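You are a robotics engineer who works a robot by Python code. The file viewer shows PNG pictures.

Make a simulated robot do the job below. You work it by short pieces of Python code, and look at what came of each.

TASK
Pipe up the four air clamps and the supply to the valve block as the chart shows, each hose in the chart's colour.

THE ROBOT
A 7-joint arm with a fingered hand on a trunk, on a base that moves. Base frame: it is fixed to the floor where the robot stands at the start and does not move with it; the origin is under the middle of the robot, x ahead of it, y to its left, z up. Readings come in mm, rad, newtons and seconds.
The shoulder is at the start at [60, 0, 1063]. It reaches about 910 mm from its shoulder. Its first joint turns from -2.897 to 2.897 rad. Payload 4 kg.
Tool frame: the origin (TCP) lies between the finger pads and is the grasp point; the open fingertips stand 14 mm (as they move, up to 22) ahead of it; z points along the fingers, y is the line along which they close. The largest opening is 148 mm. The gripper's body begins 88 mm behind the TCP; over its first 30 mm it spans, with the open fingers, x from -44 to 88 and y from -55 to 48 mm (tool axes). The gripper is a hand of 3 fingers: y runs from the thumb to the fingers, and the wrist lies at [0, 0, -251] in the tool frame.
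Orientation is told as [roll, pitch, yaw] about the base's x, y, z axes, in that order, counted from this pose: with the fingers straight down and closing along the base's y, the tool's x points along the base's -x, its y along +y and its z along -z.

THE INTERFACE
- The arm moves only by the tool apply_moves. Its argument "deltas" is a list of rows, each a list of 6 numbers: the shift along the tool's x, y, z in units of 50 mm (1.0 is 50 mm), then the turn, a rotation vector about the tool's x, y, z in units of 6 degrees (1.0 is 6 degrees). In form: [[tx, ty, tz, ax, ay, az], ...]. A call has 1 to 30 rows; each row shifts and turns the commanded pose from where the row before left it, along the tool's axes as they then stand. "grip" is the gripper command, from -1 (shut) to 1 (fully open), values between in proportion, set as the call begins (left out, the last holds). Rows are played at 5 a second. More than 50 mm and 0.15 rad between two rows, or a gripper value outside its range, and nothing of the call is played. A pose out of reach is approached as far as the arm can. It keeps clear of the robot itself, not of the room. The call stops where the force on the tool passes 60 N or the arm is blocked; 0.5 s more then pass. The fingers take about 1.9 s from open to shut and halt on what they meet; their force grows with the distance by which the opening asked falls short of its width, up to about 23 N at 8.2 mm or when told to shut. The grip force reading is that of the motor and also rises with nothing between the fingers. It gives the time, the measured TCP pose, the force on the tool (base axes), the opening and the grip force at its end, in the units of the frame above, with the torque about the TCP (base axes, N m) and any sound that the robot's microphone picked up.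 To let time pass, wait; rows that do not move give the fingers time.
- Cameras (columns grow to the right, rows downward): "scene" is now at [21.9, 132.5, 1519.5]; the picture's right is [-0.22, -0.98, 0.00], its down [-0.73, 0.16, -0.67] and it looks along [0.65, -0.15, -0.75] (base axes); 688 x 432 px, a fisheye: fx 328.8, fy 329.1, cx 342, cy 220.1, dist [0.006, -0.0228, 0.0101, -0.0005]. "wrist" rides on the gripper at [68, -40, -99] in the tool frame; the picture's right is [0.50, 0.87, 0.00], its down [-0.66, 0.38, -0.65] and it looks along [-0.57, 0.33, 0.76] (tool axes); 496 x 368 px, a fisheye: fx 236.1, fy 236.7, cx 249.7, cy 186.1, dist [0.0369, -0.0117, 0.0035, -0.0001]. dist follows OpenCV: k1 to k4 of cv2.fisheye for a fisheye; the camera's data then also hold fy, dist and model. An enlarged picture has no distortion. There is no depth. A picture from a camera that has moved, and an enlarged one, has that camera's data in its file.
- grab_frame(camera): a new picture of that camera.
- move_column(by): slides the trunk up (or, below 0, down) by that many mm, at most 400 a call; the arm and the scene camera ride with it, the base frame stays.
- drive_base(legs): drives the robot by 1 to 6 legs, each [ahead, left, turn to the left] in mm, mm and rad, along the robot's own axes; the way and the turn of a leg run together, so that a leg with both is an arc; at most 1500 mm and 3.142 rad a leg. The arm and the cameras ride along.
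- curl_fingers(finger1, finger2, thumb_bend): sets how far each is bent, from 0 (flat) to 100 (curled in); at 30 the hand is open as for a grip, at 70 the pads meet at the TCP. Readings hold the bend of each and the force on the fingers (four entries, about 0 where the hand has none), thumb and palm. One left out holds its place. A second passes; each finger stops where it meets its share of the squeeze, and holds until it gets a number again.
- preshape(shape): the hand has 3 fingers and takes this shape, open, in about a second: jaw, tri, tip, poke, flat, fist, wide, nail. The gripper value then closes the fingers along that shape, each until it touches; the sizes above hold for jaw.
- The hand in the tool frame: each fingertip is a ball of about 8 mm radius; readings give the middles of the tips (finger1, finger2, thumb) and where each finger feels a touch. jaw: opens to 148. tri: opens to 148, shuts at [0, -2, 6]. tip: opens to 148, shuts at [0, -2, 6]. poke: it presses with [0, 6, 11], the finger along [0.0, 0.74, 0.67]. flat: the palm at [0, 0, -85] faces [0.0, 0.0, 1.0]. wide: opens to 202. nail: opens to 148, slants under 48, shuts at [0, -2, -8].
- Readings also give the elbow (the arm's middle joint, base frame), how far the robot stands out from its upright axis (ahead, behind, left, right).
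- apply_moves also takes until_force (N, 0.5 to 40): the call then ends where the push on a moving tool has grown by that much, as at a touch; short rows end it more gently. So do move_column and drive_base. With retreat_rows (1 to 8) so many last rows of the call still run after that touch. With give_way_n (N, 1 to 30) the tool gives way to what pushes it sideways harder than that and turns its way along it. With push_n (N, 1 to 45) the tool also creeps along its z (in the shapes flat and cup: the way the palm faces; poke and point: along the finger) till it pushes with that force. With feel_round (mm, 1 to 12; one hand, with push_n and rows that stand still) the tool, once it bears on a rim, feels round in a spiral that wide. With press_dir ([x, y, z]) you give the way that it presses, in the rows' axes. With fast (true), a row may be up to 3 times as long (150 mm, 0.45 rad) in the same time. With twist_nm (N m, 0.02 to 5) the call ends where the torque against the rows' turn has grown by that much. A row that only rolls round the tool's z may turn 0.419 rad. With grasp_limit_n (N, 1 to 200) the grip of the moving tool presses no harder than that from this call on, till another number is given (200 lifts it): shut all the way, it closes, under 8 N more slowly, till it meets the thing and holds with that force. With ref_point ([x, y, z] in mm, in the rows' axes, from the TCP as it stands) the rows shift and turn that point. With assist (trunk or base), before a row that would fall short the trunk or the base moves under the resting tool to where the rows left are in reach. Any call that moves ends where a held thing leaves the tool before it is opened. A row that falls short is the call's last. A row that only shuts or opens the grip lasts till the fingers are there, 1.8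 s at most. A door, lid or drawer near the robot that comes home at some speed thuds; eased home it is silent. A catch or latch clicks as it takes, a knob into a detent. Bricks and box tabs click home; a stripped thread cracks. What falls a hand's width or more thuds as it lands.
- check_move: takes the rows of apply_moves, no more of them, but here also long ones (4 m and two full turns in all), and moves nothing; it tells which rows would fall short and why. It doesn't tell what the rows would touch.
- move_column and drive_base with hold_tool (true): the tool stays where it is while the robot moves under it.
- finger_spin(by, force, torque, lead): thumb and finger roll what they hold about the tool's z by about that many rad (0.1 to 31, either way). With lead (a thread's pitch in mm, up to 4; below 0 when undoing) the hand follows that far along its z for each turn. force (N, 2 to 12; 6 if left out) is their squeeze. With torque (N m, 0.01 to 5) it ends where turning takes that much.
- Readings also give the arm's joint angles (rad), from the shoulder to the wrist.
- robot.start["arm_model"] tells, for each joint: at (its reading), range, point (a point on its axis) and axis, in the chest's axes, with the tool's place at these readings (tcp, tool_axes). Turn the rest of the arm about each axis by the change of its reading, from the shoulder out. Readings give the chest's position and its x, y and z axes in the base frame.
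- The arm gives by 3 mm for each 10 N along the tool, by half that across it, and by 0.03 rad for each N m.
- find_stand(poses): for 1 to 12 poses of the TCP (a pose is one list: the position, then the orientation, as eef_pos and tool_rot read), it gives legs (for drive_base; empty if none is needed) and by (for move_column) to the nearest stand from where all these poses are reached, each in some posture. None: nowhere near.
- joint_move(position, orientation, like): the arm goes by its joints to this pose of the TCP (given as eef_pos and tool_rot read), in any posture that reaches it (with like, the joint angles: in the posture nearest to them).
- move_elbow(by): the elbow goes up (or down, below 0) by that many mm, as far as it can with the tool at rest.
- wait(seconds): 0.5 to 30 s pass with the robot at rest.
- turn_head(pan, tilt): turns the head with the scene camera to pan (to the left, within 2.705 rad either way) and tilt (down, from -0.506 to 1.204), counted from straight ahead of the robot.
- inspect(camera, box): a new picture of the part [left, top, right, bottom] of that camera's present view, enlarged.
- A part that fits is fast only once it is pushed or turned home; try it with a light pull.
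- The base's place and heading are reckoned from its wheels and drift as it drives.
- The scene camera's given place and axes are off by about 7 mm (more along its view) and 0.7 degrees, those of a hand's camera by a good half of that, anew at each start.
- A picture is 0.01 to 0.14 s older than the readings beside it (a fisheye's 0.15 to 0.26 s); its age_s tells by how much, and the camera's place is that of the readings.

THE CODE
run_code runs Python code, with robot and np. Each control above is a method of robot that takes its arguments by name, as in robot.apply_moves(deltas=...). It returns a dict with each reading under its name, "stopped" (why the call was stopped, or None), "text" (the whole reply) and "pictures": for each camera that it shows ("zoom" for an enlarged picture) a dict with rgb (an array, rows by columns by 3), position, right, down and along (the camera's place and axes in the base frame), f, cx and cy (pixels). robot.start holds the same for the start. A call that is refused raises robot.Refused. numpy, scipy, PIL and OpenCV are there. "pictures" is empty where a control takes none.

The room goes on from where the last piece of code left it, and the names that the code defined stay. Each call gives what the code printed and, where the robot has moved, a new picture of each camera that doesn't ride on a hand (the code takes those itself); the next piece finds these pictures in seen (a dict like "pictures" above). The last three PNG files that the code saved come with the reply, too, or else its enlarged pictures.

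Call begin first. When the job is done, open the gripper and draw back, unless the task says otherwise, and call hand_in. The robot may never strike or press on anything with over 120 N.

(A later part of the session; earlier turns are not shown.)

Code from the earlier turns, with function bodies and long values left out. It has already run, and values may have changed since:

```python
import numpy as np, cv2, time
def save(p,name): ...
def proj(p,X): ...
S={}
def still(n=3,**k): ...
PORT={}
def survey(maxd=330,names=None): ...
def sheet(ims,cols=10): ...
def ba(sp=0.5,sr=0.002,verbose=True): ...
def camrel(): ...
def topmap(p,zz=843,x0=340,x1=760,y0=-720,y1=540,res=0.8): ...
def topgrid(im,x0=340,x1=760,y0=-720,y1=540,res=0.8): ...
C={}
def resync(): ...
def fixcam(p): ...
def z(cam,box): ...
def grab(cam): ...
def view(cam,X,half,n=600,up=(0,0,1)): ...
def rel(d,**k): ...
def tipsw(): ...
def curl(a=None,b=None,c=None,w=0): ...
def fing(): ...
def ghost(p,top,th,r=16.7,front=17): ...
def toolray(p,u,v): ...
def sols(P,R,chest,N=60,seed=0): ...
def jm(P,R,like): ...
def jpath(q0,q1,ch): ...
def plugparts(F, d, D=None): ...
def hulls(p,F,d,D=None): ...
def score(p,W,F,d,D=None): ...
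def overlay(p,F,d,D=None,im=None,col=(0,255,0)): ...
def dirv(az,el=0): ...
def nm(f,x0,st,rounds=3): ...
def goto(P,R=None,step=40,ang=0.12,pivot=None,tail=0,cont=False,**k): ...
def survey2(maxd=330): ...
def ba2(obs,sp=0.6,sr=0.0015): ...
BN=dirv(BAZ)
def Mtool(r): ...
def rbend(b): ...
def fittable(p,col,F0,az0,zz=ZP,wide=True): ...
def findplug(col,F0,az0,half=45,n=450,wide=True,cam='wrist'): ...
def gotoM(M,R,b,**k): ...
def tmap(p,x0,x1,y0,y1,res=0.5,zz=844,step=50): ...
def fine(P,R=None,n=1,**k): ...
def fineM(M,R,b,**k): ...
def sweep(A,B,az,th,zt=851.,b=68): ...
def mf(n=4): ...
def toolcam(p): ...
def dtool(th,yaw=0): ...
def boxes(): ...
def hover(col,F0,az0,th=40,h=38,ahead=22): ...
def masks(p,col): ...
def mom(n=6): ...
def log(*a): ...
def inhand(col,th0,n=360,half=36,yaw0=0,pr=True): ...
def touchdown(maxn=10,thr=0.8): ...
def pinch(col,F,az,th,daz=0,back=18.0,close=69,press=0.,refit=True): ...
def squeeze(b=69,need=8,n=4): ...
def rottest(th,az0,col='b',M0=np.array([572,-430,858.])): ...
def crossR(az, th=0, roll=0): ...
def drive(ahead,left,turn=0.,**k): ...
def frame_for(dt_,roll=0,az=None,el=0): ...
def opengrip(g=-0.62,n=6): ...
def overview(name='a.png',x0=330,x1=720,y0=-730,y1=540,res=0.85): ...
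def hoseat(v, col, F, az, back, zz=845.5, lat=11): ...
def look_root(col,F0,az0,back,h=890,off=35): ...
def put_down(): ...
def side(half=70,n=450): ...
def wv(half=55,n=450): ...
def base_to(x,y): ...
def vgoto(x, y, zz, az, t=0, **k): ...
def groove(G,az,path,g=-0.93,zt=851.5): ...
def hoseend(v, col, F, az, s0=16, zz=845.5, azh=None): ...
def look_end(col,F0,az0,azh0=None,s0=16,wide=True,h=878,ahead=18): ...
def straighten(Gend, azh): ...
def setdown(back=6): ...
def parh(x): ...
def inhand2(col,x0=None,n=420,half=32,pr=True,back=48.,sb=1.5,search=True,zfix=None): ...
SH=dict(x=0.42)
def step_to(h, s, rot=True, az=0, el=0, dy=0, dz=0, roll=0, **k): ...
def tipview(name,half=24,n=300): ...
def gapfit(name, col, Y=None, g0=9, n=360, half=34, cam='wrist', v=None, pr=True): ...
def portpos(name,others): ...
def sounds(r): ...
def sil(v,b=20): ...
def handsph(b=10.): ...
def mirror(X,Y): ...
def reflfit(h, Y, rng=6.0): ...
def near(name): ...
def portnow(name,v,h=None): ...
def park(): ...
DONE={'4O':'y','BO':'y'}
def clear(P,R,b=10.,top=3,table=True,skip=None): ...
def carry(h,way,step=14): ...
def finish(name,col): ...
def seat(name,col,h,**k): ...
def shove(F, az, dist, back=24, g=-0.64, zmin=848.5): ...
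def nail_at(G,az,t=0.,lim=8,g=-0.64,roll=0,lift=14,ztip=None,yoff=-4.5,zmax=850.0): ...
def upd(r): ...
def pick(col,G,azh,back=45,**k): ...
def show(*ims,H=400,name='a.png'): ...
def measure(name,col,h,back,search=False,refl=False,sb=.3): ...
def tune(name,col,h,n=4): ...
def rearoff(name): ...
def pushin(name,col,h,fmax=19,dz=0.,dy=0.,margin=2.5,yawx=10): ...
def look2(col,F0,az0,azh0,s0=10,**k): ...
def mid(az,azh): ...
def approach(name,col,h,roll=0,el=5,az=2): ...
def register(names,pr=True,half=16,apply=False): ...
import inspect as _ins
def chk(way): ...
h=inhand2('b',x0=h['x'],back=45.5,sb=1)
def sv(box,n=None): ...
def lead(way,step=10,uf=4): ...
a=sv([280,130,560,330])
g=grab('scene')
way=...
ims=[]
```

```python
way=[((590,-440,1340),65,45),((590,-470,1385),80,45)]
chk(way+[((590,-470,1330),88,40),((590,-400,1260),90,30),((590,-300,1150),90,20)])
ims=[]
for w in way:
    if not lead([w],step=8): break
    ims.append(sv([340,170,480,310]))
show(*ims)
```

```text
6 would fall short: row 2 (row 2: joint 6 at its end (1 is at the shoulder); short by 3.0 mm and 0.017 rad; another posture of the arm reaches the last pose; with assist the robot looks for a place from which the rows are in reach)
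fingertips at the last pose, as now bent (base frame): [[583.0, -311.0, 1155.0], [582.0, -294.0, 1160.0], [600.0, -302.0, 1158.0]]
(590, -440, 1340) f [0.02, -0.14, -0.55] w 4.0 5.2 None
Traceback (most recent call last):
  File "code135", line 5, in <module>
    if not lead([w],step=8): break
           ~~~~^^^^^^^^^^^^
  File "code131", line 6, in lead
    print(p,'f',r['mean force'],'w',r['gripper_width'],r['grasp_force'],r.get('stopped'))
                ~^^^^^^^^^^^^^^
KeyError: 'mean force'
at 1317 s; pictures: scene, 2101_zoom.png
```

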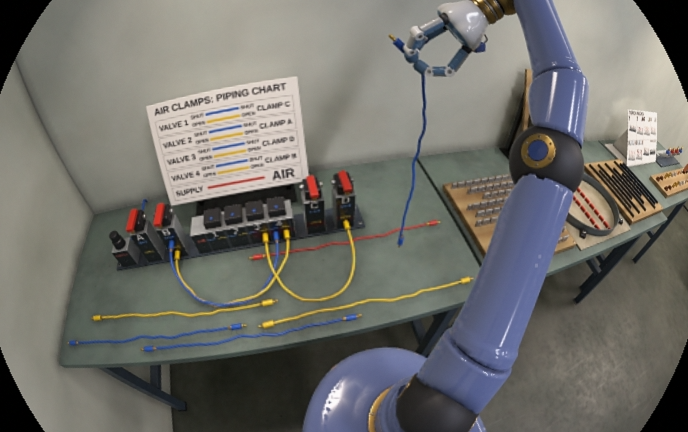

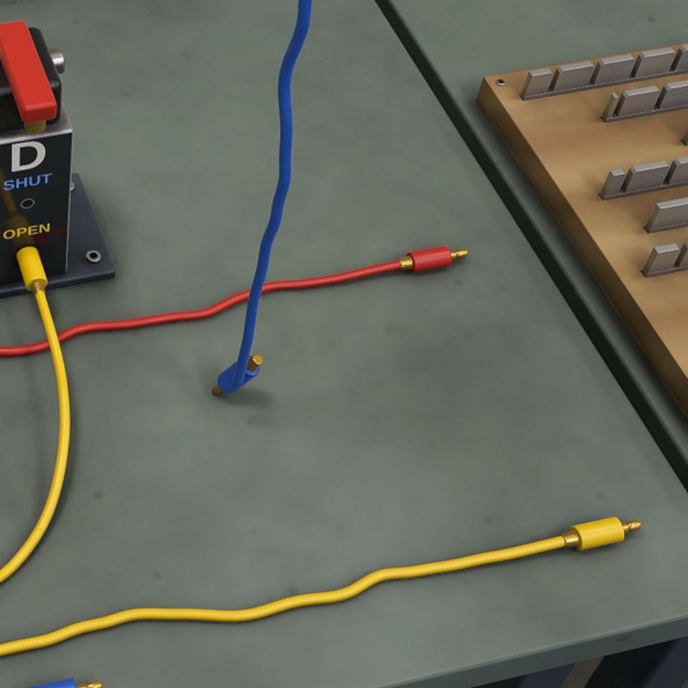

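```python
print(S['r']['text'][:700])
def lead(way,step=10,uf=4):
    for p,a,t in way:
        r=goto(np.array(p,float),crossR(a,t),step=step,ang=0.05,tail=3,until_force=uf)
        print(p,'f',r.get('mean force',r['force']),'w',r['gripper_width'],r['grasp_force'],r.get('stopped'))
        if r.get('stopped') or 'mean force' not in r: return False
    return True
upd(robot.wait(seconds=2))
show(sv([370,205,430,265]),grab('wrist')['rgb'])
```

```text
time: 1317.3
eef_pos: [587.7, -468.5, 1383.3]
tool_rot: [-0.007, -0.784, 1.389]
force: [0.6, 0.5, -0.7]
moment: [-0.01, 0.01, 0.02]
gripper_width: 4.0
grasp_force: 4.7
shape: nail
bend: [73.0, 73.0, 62.0]
finger forces: [0.0, 0.6, 0.0, 0.1, 0.1, 0.1]
fingertips: [[8.6, 6.8, -7.8], [-8.4, 5.8, -7.1], [0.2, -11.1, -8.2]]
touch: [-, [-13.0, 1.4, -6.2], -]
joint angles: [0.866, 0.737, 1.164, 0.518, 0.089, 2.016, -2.817]
elbow: [309.3, -536.5, 1373.0]
out of reach, approached as far as the arm can: row 7 (row 7: joint 6 at its end (1 is at the shoulder); short by 3.0 mm and 0.017 rad)
joints allow a turn about the tool's z of: [5.76, -0.175]
trunk travel left (down, up): [-569.0, 21.0]
robot x, y
at 1322 s; pictures: scene, a.png
```

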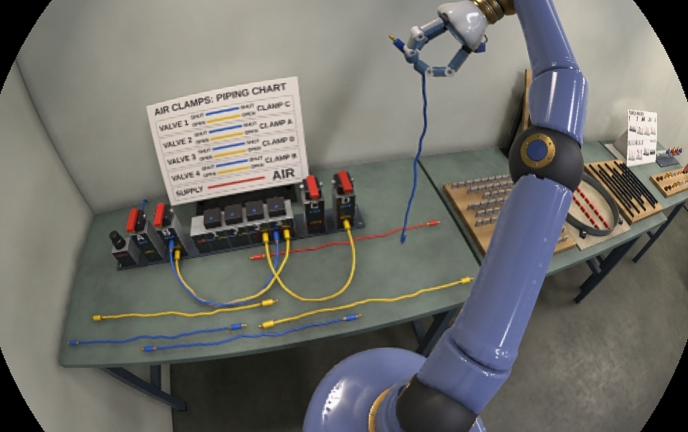

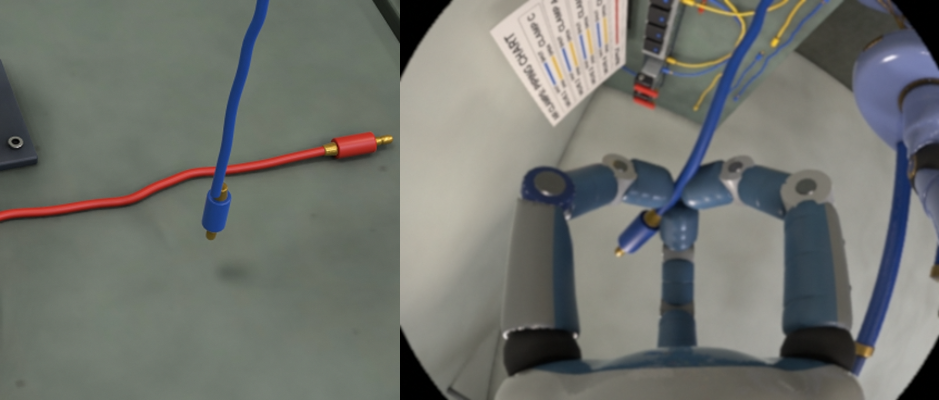

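```python
way=[((585,-465,1340),78,42),((585,-440,1290),78,36),((585,-390,1220),78,28),((585,-320,1150),78,20)]
ims=[]
for w in way:
    if not lead([w],step=6): break
    ims.append(sv([340,170,480,310]))
show(*ims)
```

```text
(585, -465, 1340) f [0.17, -0.26, -0.74] w 4.1 5.3 None
(585, -440, 1290) f [-0.1, -0.26, -0.24] w 4.1 5.7 None
(585, -390, 1220) f [0.26, -0.18, -0.56] w 4.1 5.6 None
(585, -320, 1150) f [-0.04, 0.02, -0.19] w 4.1 5.7 None
at 1338 s; pictures: scene, a.png
```

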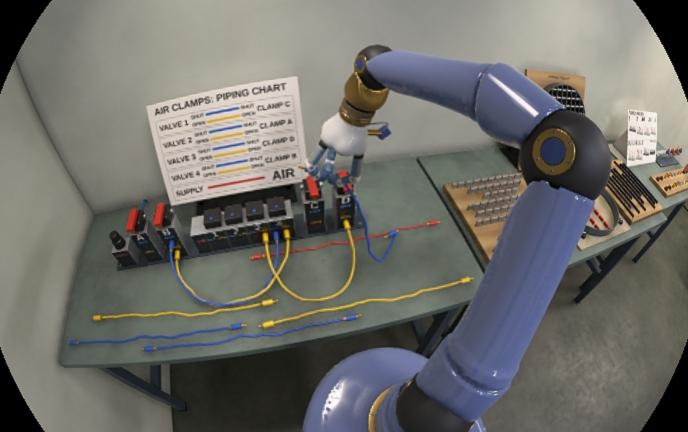

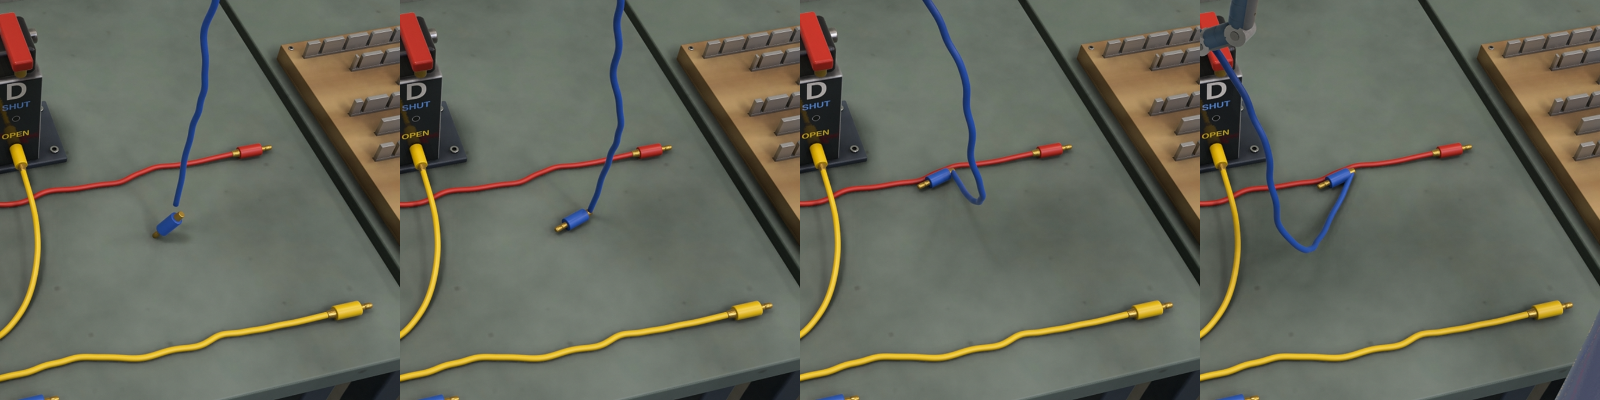

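```python
way=[((580,-230,1075),65,10),((570,-130,990),40,0),((590,-110,950),10,0)]
ims=[]
for w in way:
    if not lead([w],step=8): break
h=inhand2('b',x0=h['x'],back=45.5,sb=1);h['back']=45.5
show(sv([230,170,470,350]),h['im'])
```

```text
(580, -230, 1075) f [0.12, 0.18, 0.01] w 4.1 5.8 None
(570, -130, 990) f [0.05, -0.03, -0.23] w 4.2 5.4 None
(590, -110, 950) f [0.16, 0.2, -0.15] w 4.1 5.8 None
  inhand F [-45.2  -4.1  -3.4] el -4.8 yaw -2.0 q 0.82 tip [-59.6  -4.6  -2.2] gf 5.8 0.7
at 1352 s; pictures: scene, a.png
```

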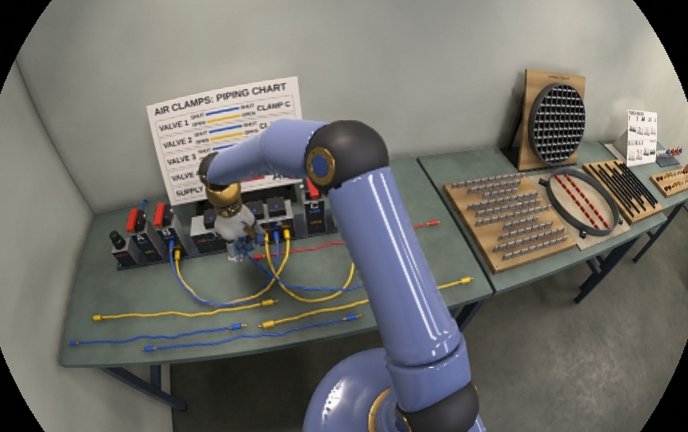

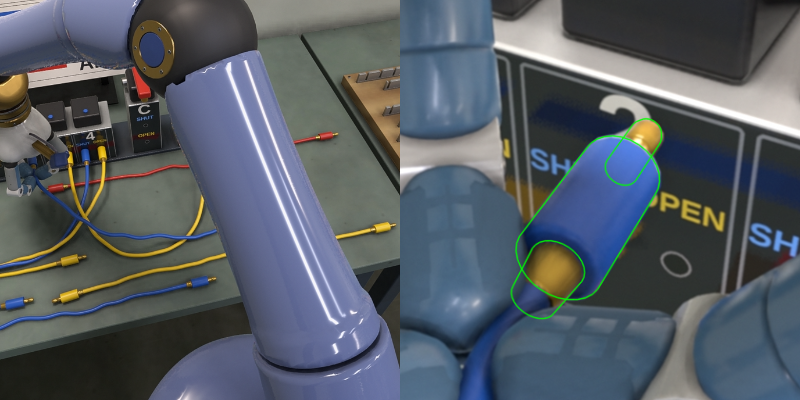

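```python
p=PORT['3S'];print(p)
carry(h,[([p[0]-45,p[1]+8,p[2]+30],3,-10),([p[0]-30,p[1],p[2]+6],1,-18)])
print(register([n for n in near('3S') if n not in DONE]))
h=approach('3S','b',h,roll=-18)
show(h['im'],grab('wrist')['rgb'])
```

```text
[ 692.643 -125.446  882.972]
goto off by [ 5.716  6.153 -1.345] 0.018 
  board shift [-3.68  0.83 -0.3 ] ['3S', '2O', '1O'] [0.21 0.05 0.26]
[-3.682  0.831 -0.304]
  tip-port [-3.1  0.2 -0.9] axis az 2.4 el 4.2 hand el -5.3 yaw -1.0 back 46.5 q 0.87 ring 0.78 refl 1.25 (29)
  tip-port [-3.5  0.5 -0.3] axis az 2.2 el 5.0 hand el -4.6 yaw -1.4 back 46.9 q 0.88 ring 0.78 refl 0.50 (28)
at 1360 s; pictures: scene, a.png
```

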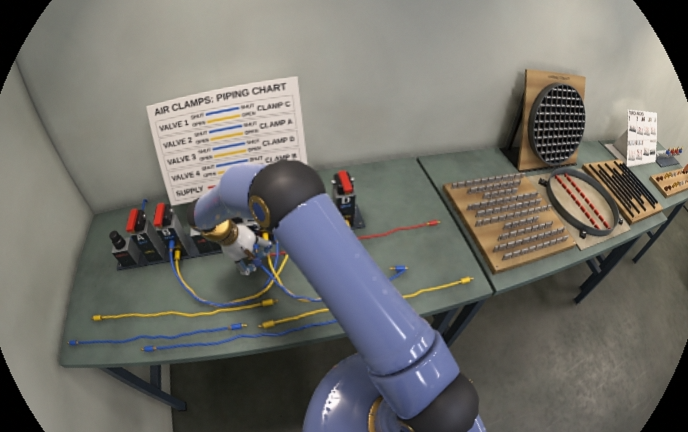

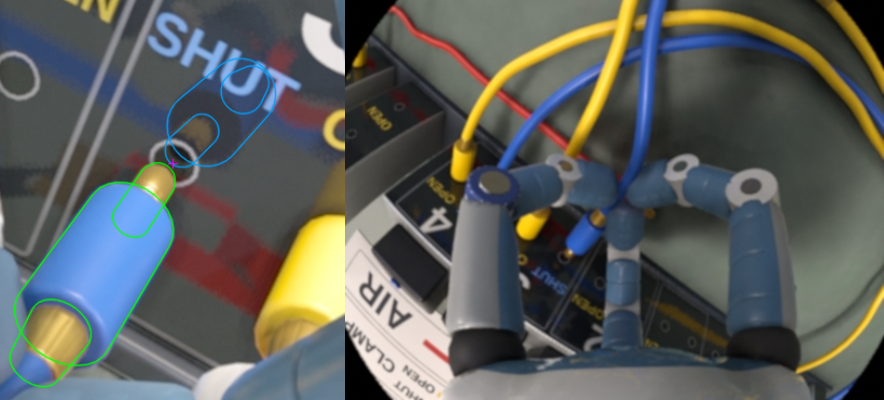

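```python
ok,im=seat('3S','b',h)
print(ok)
show(im)
```

```text
lean 7 -0.5:0.1 1.5:-0.4 3:0.0 4.2:0.2 5.4:1.1 6.6:2.4 7.2:2.0 7.8:2.7 8.4:3.1 9.9:4.4 11.4:3.1 12.9:4.2 14.4:5.9 15.9:7.8 17.4:9.4 18.9:11.7 19.9:8.7 ['heard: snap']
  pull [-3.9, -0.5, 2.8]
  gap 1.0 az 2.0 el -0.3 [-0.7 -0. ]
  DONE ['4O', 'BO', '4S', 'BS', '3O', 'DO', '3S']
True
at 1390 s; pictures: scene, a.png
```

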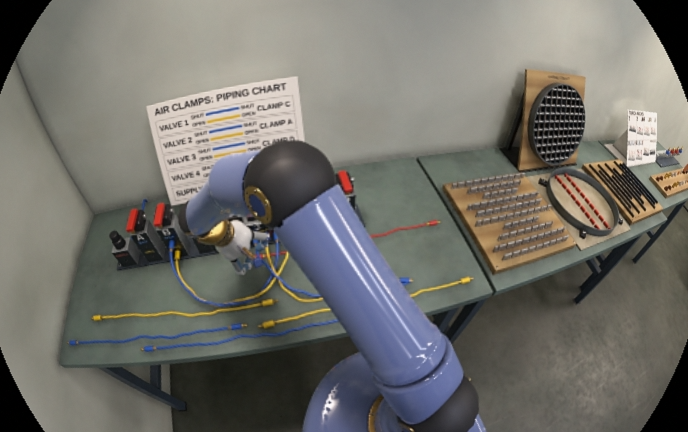

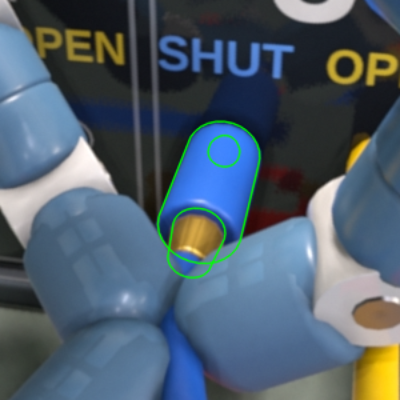

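```python
park(); overview('b.png')
```

```text
at 1396 s; pictures: scene, b.png
```

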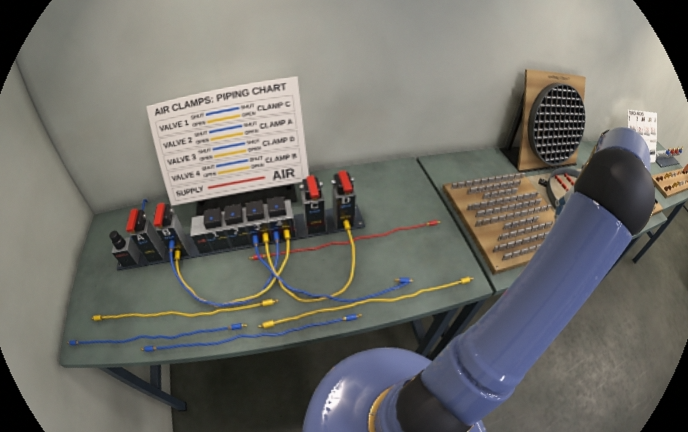

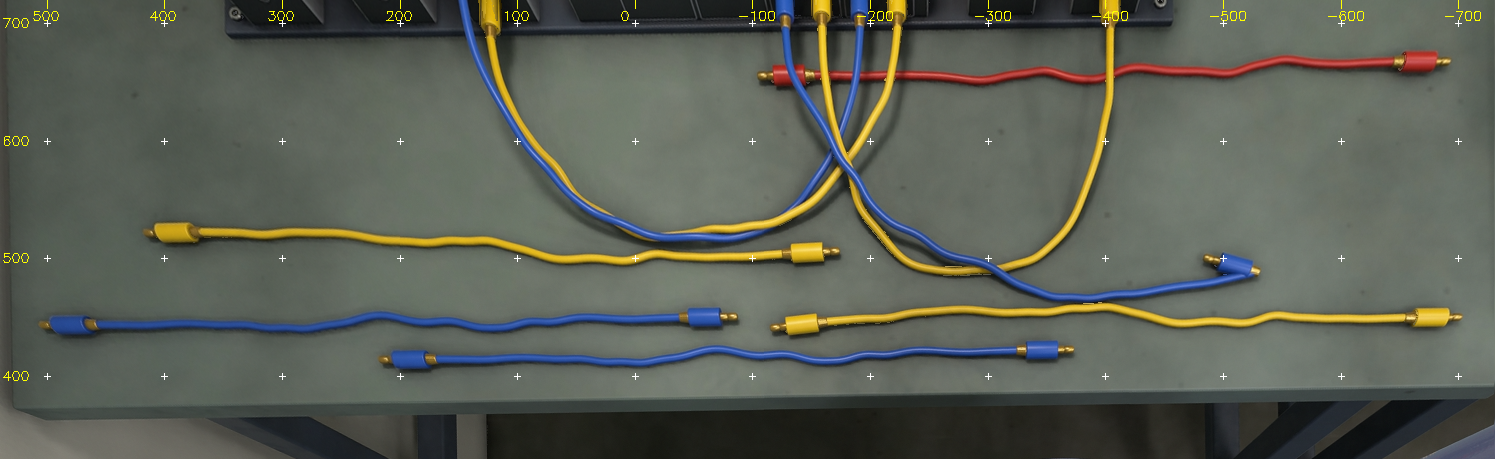

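```python
vgoto(478,-470,960,-82); still(3,grip=-0.6); vgoto(478,-450,900,-82)
im=tmap(grab('wrist'),400,580,-580,-360)
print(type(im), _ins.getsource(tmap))
if im is not None: save(im,'a.png')
```

```text
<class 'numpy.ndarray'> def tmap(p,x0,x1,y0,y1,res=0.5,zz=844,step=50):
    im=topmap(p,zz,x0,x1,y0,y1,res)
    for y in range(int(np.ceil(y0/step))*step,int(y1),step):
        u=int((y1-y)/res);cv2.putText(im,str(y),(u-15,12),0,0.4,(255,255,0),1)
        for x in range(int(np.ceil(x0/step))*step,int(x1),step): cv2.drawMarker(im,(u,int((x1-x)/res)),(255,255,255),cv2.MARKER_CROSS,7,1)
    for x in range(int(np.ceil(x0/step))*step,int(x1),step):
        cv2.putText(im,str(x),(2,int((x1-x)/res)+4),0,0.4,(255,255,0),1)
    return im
at 1400 s; pictures: scene, a.png
```

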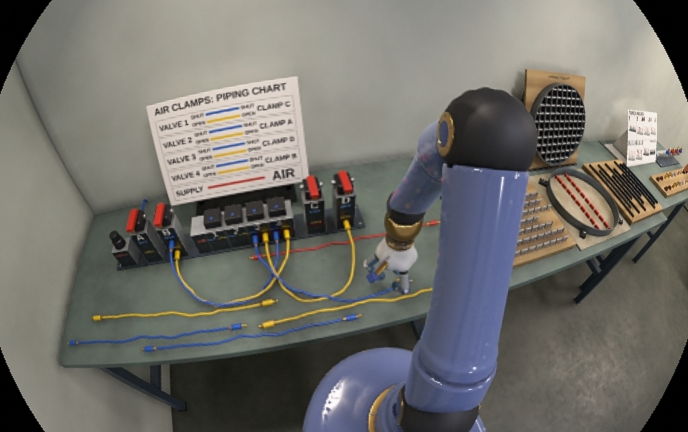

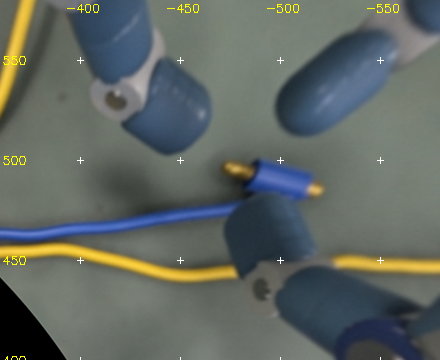

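```python
def segd(W,A,B):
    A=np.array(A,float);B=np.array(B,float);d=B-A;t=np.clip((W-A)@d/(d@d),0,1);return np.linalg.norm(W-A-t[:,None]*d,axis=1)
def room(G,az,obs,b=21,zt=847.5,yoff=-4.5):
    R=crossR(az);P=np.array([G[0],G[1],zt])-R@np.array([0,yoff,-8.]);s=handsph(b);W=P+s[:,:3]@R.T
    return {n:round(float(min((segd(W,pl[i],pl[i+1])-s[:,3]-r).min() for i in range(len(pl)-1))),1) for n,(pl,r) in obs.items()}
obs={'Y4':([(455,-390,843),(450,-415,843),(444,-440,843),(443,-455,843),(445,-480,843),(448,-530,843)],3),'body':([(493,-492,847),(488,-510,847)],7),'tip':([(496,-474,847),(493,-488,847)],2.5)}
for y,x in ((-435,470),(-442,471),(-450,472),(-458,473)):
    for a in (-82,-95,-70,98): print(y,a,room((x,y),a,obs))
s=handsph(21);k=(s[:,2]>-30);print(np.round(s[k],0))
```

```text
-435 -82 {'Y4': -4.7, 'body': 9.6, 'tip': -1.9}
-435 -95 {'Y4': -5.0, 'body': 2.7, 'tip': -4.6}
-435 -70 {'Y4': -3.9, 'body': 18.2, 'tip': 6.3}
-435 98 {'Y4': -5.3, 'body': 30.5, 'tip': 31.4}
-442 -82 {'Y4': -3.9, 'body': 3.8, 'tip': -4.8}
-442 -95 {'Y4': -4.2, 'body': -3.6, 'tip': -5.4}
-442 -70 {'Y4': -3.4, 'body': 12.6, 'tip': 1.8}
-442 98 {'Y4': -5.0, 'body': 27.3, 'tip': 24.4}
-450 -82 {'Y4': -3.4, 'body': -1.7, 'tip': -6.9}
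-450 -95 {'Y4': -3.3, 'body': -9.2, 'tip': -6.2}
-450 -70 {'Y4': -3.5, 'body': 7.0, 'tip': -3.0}
-450 98 {'Y4': -4.2, 'body': 23.7, 'tip': 16.4}
-458 -82 {'Y4': -3.4, 'body': -5.8, 'tip': -8.5}
-458 -95 {'Y4': -3.5, 'body': -11.2, 'tip': -6.4}
-458 -70 {'Y4': -3.5, 'body': 1.7, 'tip': -7.2}
-458 98 {'Y4': -3.5, 'body': 20.2, 'tip': 8.5}
[[ 18.  10.  -8.   8.]
 [ 24.  14. -10.   8.]
 [ 31.  18. -12.   9.]
 [ 37.  21. -14.  10.]
 [ 37.  21. -14.  10.]
 [ 42.  24. -23.  10.]
 [-18.  10.  -8.   8.]
 [-24.  14. -10.   8.]
 [-31.  18. -12.   9.]
 [-37.  21. -14.  10.]
 [-37.  21. -14.  10.]
 [-42.  24. -23.  10.]
 [  0. -21.  -8.   8.]
 [  0. -28. -10.   8.]
 [  0. -35. -12.   9.]
 [  0. -42. -14.  10.]
 [  0. -42. -14.  10.]
 [  0. -48. -23.  10.]]
at 1400 s; pictures: none, as the robot has not moved
```

```python
r=still(8,grip=-0.2);print(r['fingertips'],r['gripper_width'])
def thumb(path,az=-90,k=2,uf=2.5):
    # path: thumb-tip centre points (x,y,z); first is the landing point
    R=crossR(az);tt=np.array(S['r']['fingertips'][k])
    P=np.array(path[0],float)-R@tt
    goto(P+[0,0,25],R,step=20,tail=2,cont=True);fine(P+[0,0,10],R)
    r=goto(P,step=1.5,until_force=uf,tail=2);print('  land',tipsw()[k].round(1),r.get('stopped'))
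    for p in path[1:]:
        r=goto(np.array(p,float)-R@tt,step=3,tail=1,until_force=4)
        if r.get('stopped'): print(r['stopped']);break
    rel([0,0,30],step=8,tail=2,cont=True)
vgoto(510,-450,905,-90)
im=tmap(grab('wrist'),420,600,-580,-400,res=0.4);save(im,'a.png')
```

```text
[[31.2, 18.4, -2.5], [-32.1, 19.0, -1.9], [0.1, -36.4, -0.9]] 58.6
at 1404 s; pictures: scene, a.png
```

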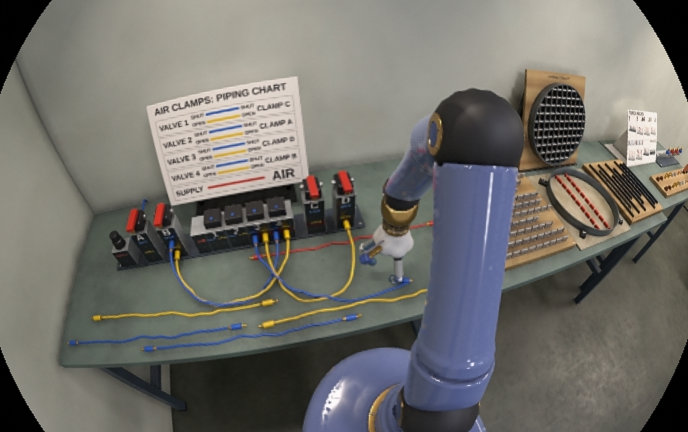

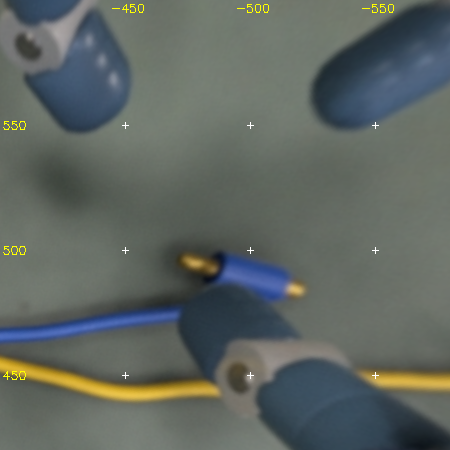

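```python
A=np.array([484,-519.])
path=[(484,-477,852.5),(492,-477.5,850)]+[(*(A+42*dirv(a)[:2]),849.5) for a in (65,50,35,20,5,-10,-25,-40,-52)]
thumb(path)
vgoto(510,-470,915,-90)
im=tmap(grab('wrist'),420,600,-620,-400,res=0.4);save(im,'a.png')
```

```text
land [ 484.7 -475.   852.3] None
at 1422 s; pictures: scene, a.png
```

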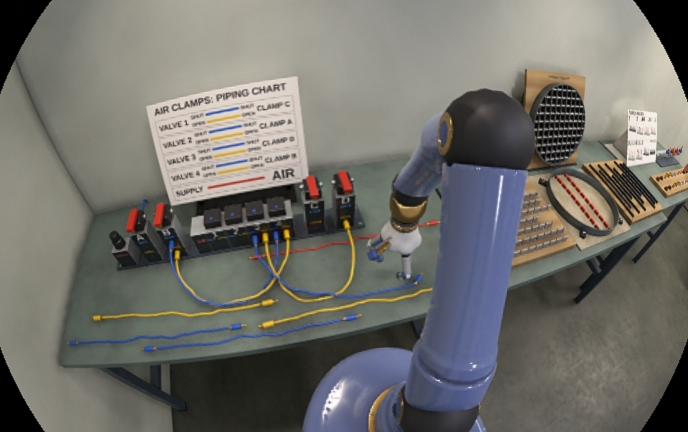

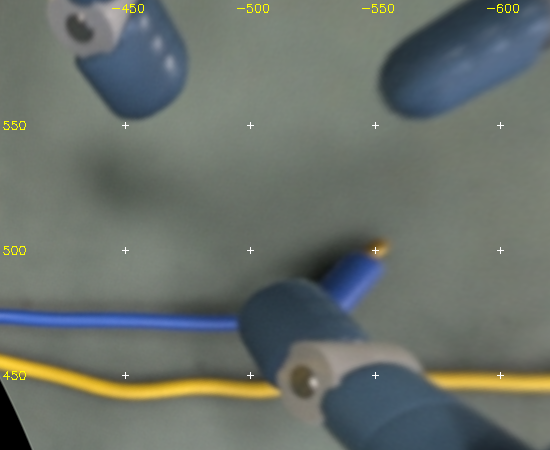

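```python
thumb([(464,-575,850),(450,-575,849.5),(425,-575,849.5)],k=0)
A=np.array([470,-522.])
thumb([(*(A+43*dirv(a)[:2]),850) for a in (-20,-35,-50,-62,-72)])
vgoto(520,-480,925,-90)
im=tmap(grab('wrist'),390,570,-660,-400,res=0.4);save(im,'a.png')
```

```text
land [ 465.2 -574.5  852.7] None
  land [ 512.6 -538.7  848.6] None
at 1444 s; pictures: scene, a.png
```

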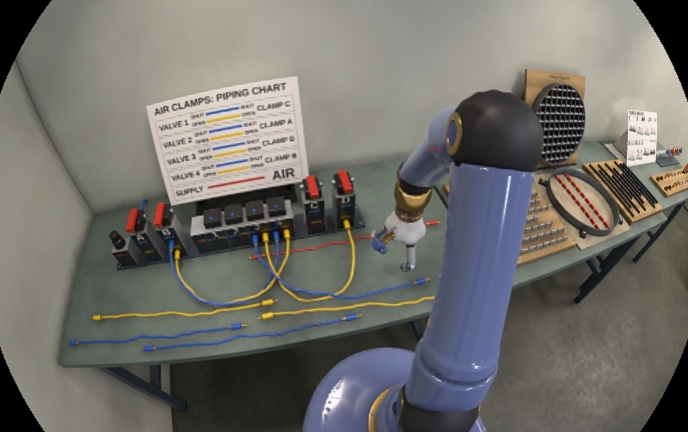

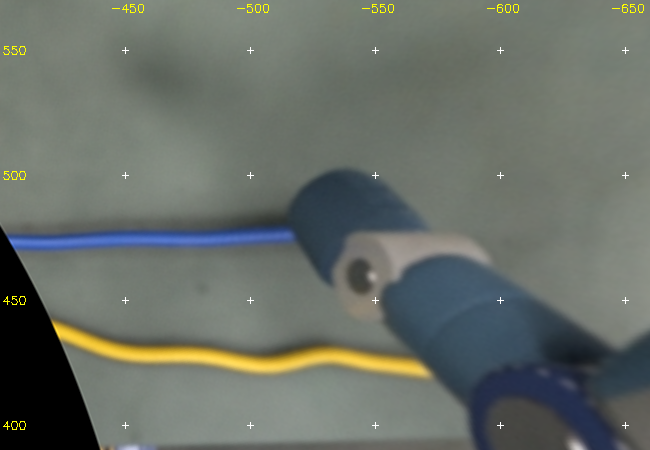

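```python
still(4,grip=-0.6);park(); overview('b.png')
```

```text
at 1449 s; pictures: scene, b.png
```

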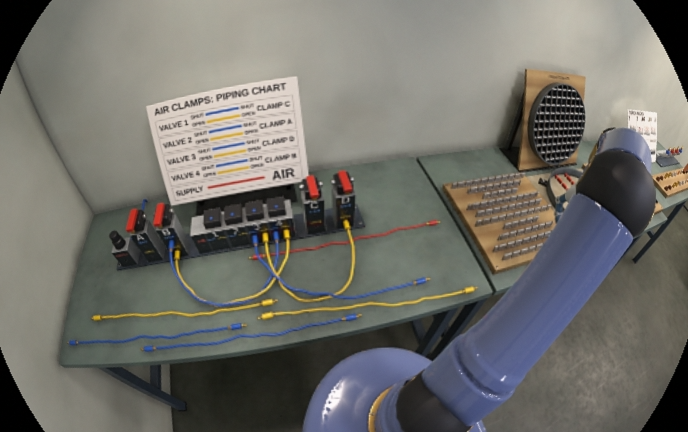

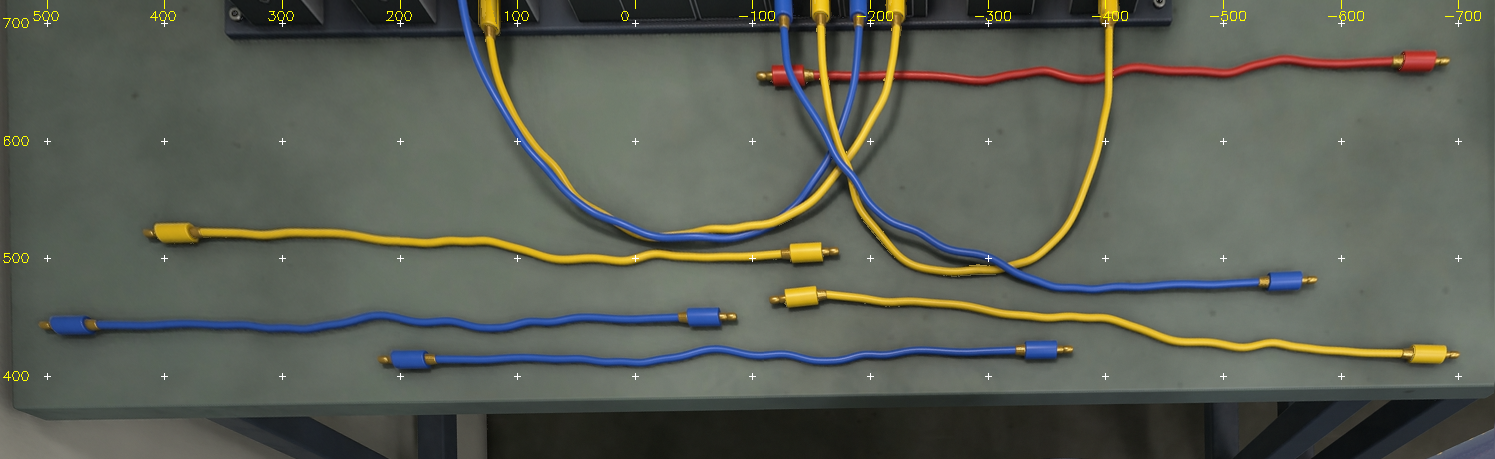

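```python
vgoto(470,-560,980,-88)
F,az,G,azh,im0=look2('b',[477,-556],-88,-88,s0=9.4)
h,ok=pick('b',G,mid(az,azh),back=46,g=-0.62,lim=10);print(ok,S['r']['fingertips'],S['r']['finger forces'])
show(im0,h['im'])
```

```text
F [ 476.4 -551.9  847. ] az -88.4 q 0.77 G [ 475.2 -508.5  845.5] azh -86.2
  nail z [847.3 848.3 846.8] -> [849.  847.9 847.4] w 5.3 lifted w 5.7 gf 4.4
  inhand F [-44.5  -7.2  -3.8] el -1.7 yaw -4.2 q 0.82 tip [-58.9  -8.3  -3.4] gf 4.4 1.1
True [[7.9, 5.3, -9.4], [-4.4, 3.5, -8.3], [0.2, -13.8, -7.9]] [0.1, 1.1, 0.0, 0.0, 0.1, 0.0]
at 1462 s; pictures: scene, a.png
```

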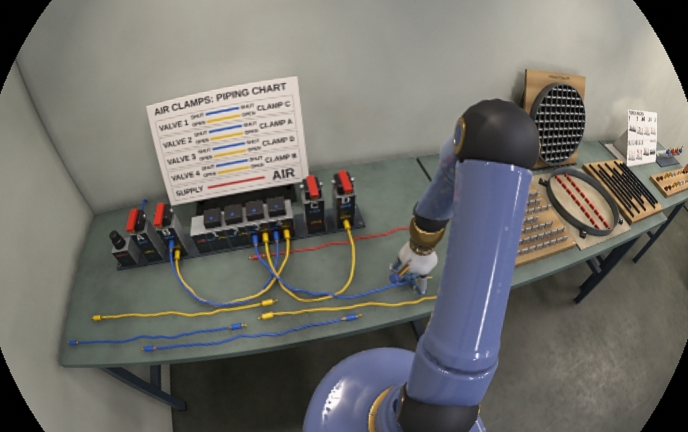

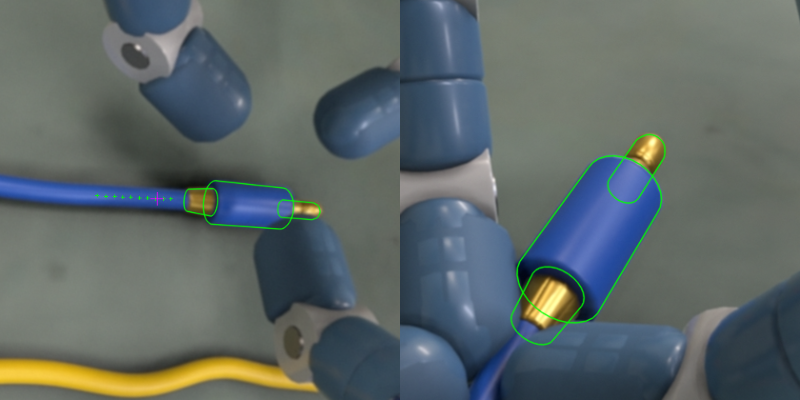

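```python
p=PORT['DS'];print(p)
rel([0,0,25],step=8)
carry(h,[([530,-540,905],-65),([600,-470,928],-35),([645,-405,932],-10),([p[0]-30,p[1],p[2]+6],1,0)])
print(near('DS'),register([n for n in near('DS') if n not in DONE]))
h=approach('DS','b',h,roll=0,el=7)
show(h['im'],grab('wrist')['rgb'])
```

```text
[ 696.601 -385.416  922.972]
  rings 1
['DS', 'DO', 'CS', 'CO', '4O', '4S'] [ 0.   0.4 -1.2]
  rings 1
  tip-port [-4.7  0.6  0.5] axis az 2.3 el 7.0 hand el 0.7 yaw -4.5 back 46.0 q 0.89 ring 0.79 refl 0.25 (13)
at 1474 s; pictures: scene, a.png
```

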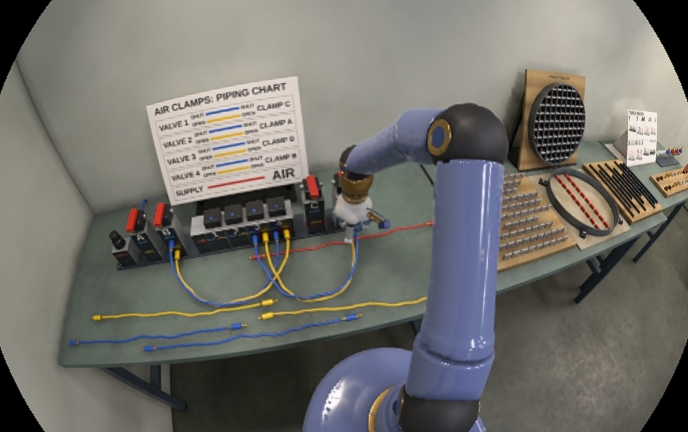

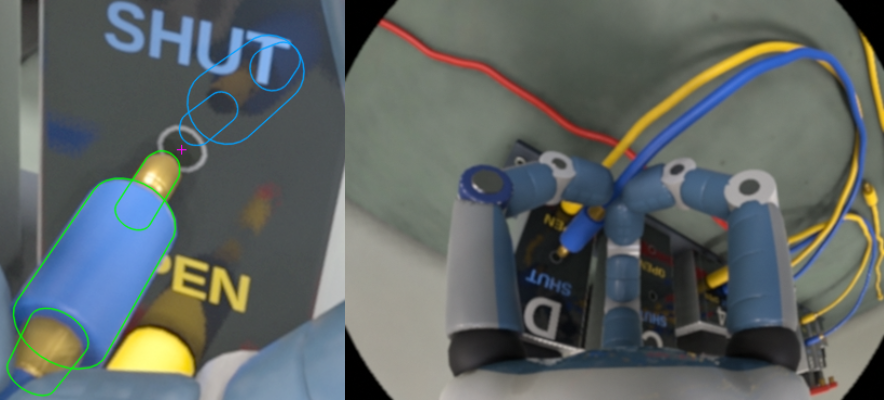

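```python
h=measure('DS','b',h,h['back'])
v=h['v'];a=v['rgb'][30:300,200:470].astype(float);m=np.median(a,axis=(0,1));e=np.clip((a-m)*5+110,0,255).astype(np.uint8)
show(h['im'],e)
print(reflfit(h,SH['Y'],8))
```

```text
(np.float64(-6.5), np.float32(13.492432), array([ 0.766,  0.321, -0.557]))
at 1474 s; pictures: a.png
```

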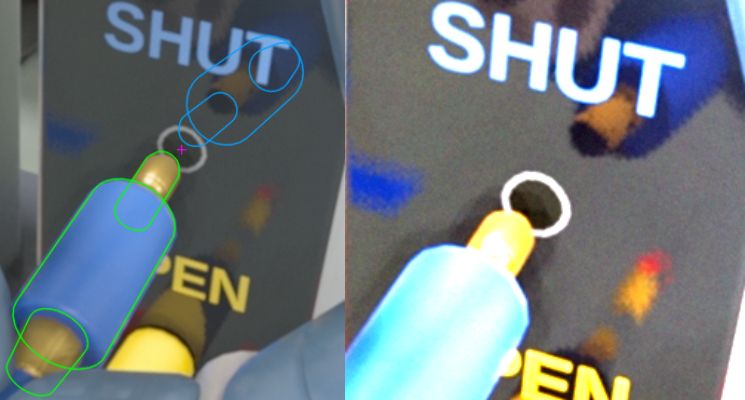

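```python
print(SH['x']);SH['x']=0.;SH['yz']=np.array([0,0.4,-1.2])
h=measure('DS','b',h,h['back']);print(h['e'])
step_to(h,5,rot=False)
h=tune('DS','b',h)
v=h['v'];a=v['rgb'][30:300,200:470].astype(float);m=np.median(a,axis=(0,1));e=np.clip((a-m)*5+110,0,255).astype(np.uint8)
show(h['im'],e)
```

```text
-3.682359070838798
[-8.448 -0.725  2.55 ]
  tip-port [-6.  -1.1  1.8] axis az 2.4 el 6.3 hand el 0.0 yaw -4.5 back 44.4 q 0.89 ring 0.79 refl -2.25 (21)
  clear [(5.4, 'hanD', (-26, 15, -103))]
  tip-port [-4.   0.3  0.2] axis az 2.5 el 6.2 hand el -0.1 yaw -4.3 back 43.7 q 0.88 ring 0.79 refl -1.00 (32)
at 1476 s; pictures: scene, a.png
```

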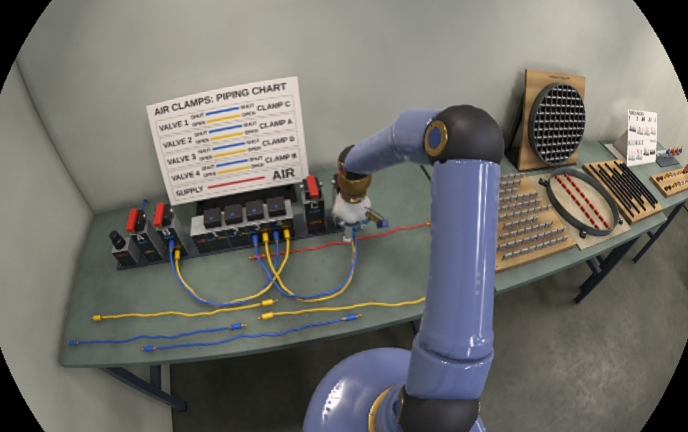

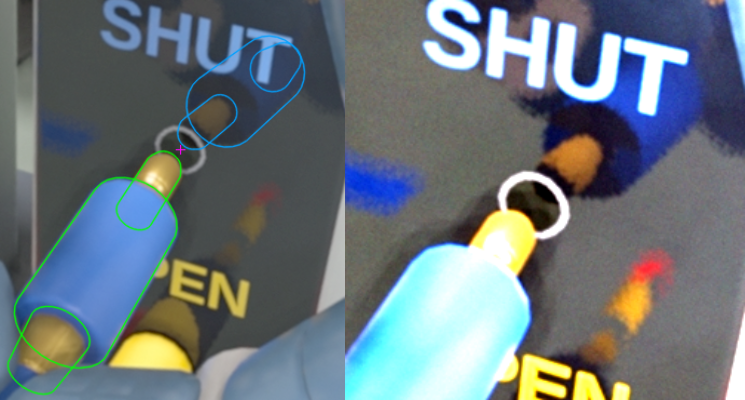

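```python
ok,im=seat('DS','b',h,margin=3.5)
print(ok)
show(im)
```

```text
NO SNAP early contact lean 9 -0.5:0.8 1.5:2.9 [0.07, -0.29, -0.07] [0.1, 1.4, 0.0, 0.0, 0.1, 2.9]
  gap 15.1 az 3.4 el 2.6 [-0.  -0.2]
False
at 1479 s; pictures: scene, a.png
```

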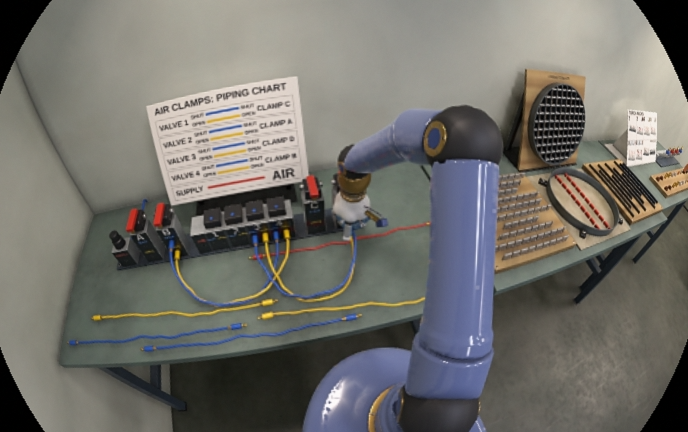

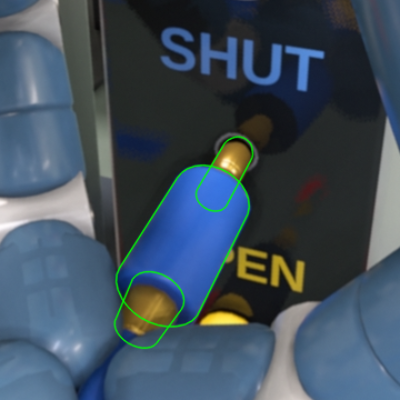

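```python
rel(-BN*9,step=3,tail=3)
src=_ins.getsource(pushin)
src=src.replace("""        P,R=pose(s,k,need[0]*j,need[1]*j,Yc);r=""","""        t=max(need[0]*j,I.get('t',0))
        while t<25 and clear(*pose(s,k,t,need[1]*j,Ym+[0,0,0]),b=10,table=False,top=1)[0][0]<margin-1: t+=0.5
        I['t']=t
        P,R=pose(s,k,t,need[1]*j,Yc);r=""").replace("I['log'].append('%g:%.1f'%(s,f))","I['log'].append('%g:%.1f'%(s,f)+('(palm %.1f)'%r['finger forces'][5] if r['finger forces'][5]>0.6 else ''))")
PUSHSRC=src;exec(src)
h=measure('DS','b',h,h['back']);print(h['e'],h['x'])
step_to(h,8,el=9.5,az=2);h=measure('DS','b',h,h['back']);step_to(h,5,rot=False)
h=tune('DS','b',h);print(clear(C['P'],C['R'],b=10,table=False))
show(h['im'],sv([300,150,400,250]))
```

```text
[-6.415 -1.081 -1.055] [-43.045  -8.891  -5.362  -0.491  -5.873]
  tip-port [-3.8  1.6 -1.9] axis az 1.8 el 9.5 hand el -0.4 yaw -6.0 back 43.7 q 0.87 ring 0.84 refl 0.00 (21)
  tip-port [-3.  -0.4  0.4] axis az 2.0 el 9.1 hand el -0.8 yaw -5.9 back 43.5 q 0.87 ring 0.75 refl -0.25 (22)
[(10.0, 'hanD', (-26, 15, -103)), (15.6, 'clD', (-45, 26, -41)), (15.8, 'padD', (-26, 15, -103))]
at 1484 s; pictures: scene, a.png
```

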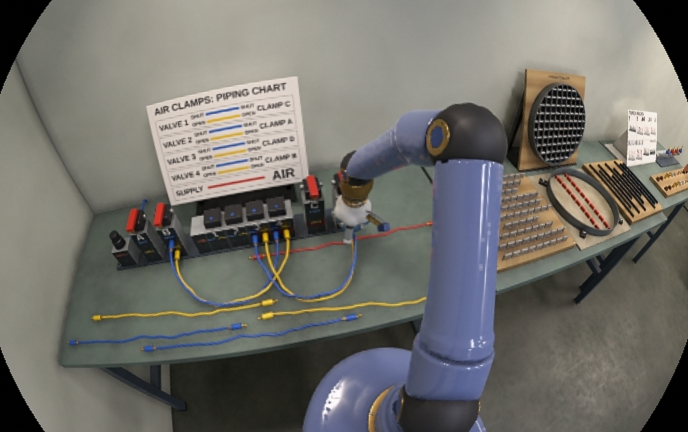

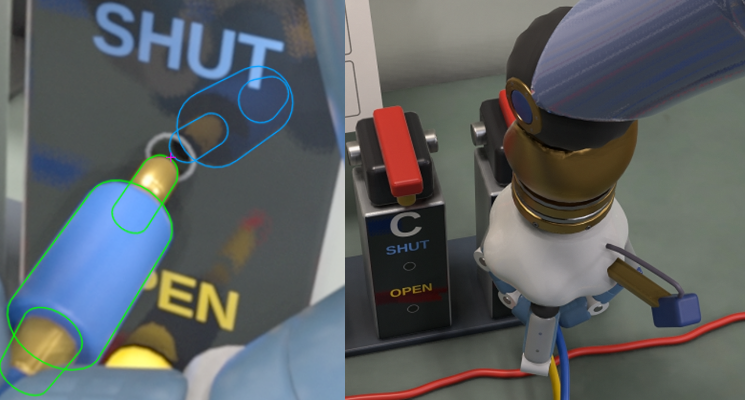

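```python
ok,im=seat('DS','b',h,margin=5.5)
print(ok)
show(im)
```

```text
lean 7 -0.5:0.0 1.5:0.1 3:-0.3 4.2:0.5 5.4:0.0 6.6:2.1 7.2:3.5 7.8:3.4 8.4:3.6 9.9:3.1 11.4:4.3 12.9:5.9 14.4:8.2 15.9:9.4 17.4:11.7 18.9:11.5 19.9:8.4 ['heard: snap']
  pull [-5.0, -2.6, -0.5, 1.6, 4.2]
  gap -0.2 az -0.1 el 0.4 [0.2 0.3]
  DONE ['4O', 'BO', '4S', 'BS', '3O', 'DO', '3S', 'DS']
True
at 1517 s; pictures: scene, a.png
```

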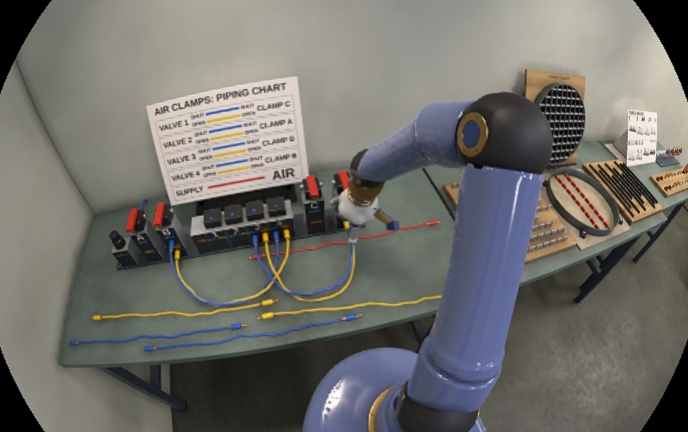

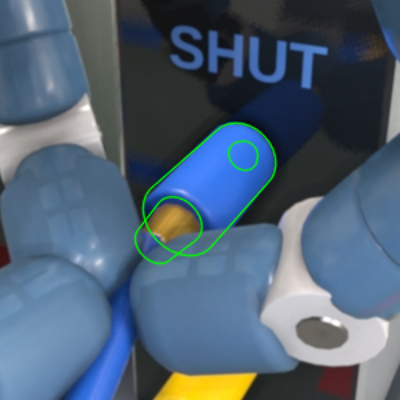

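```python
park(); overview('b.png'); show(sv([280,150,390,260]))
```

```text
at 1522 s; pictures: scene, b.png, a.png
```

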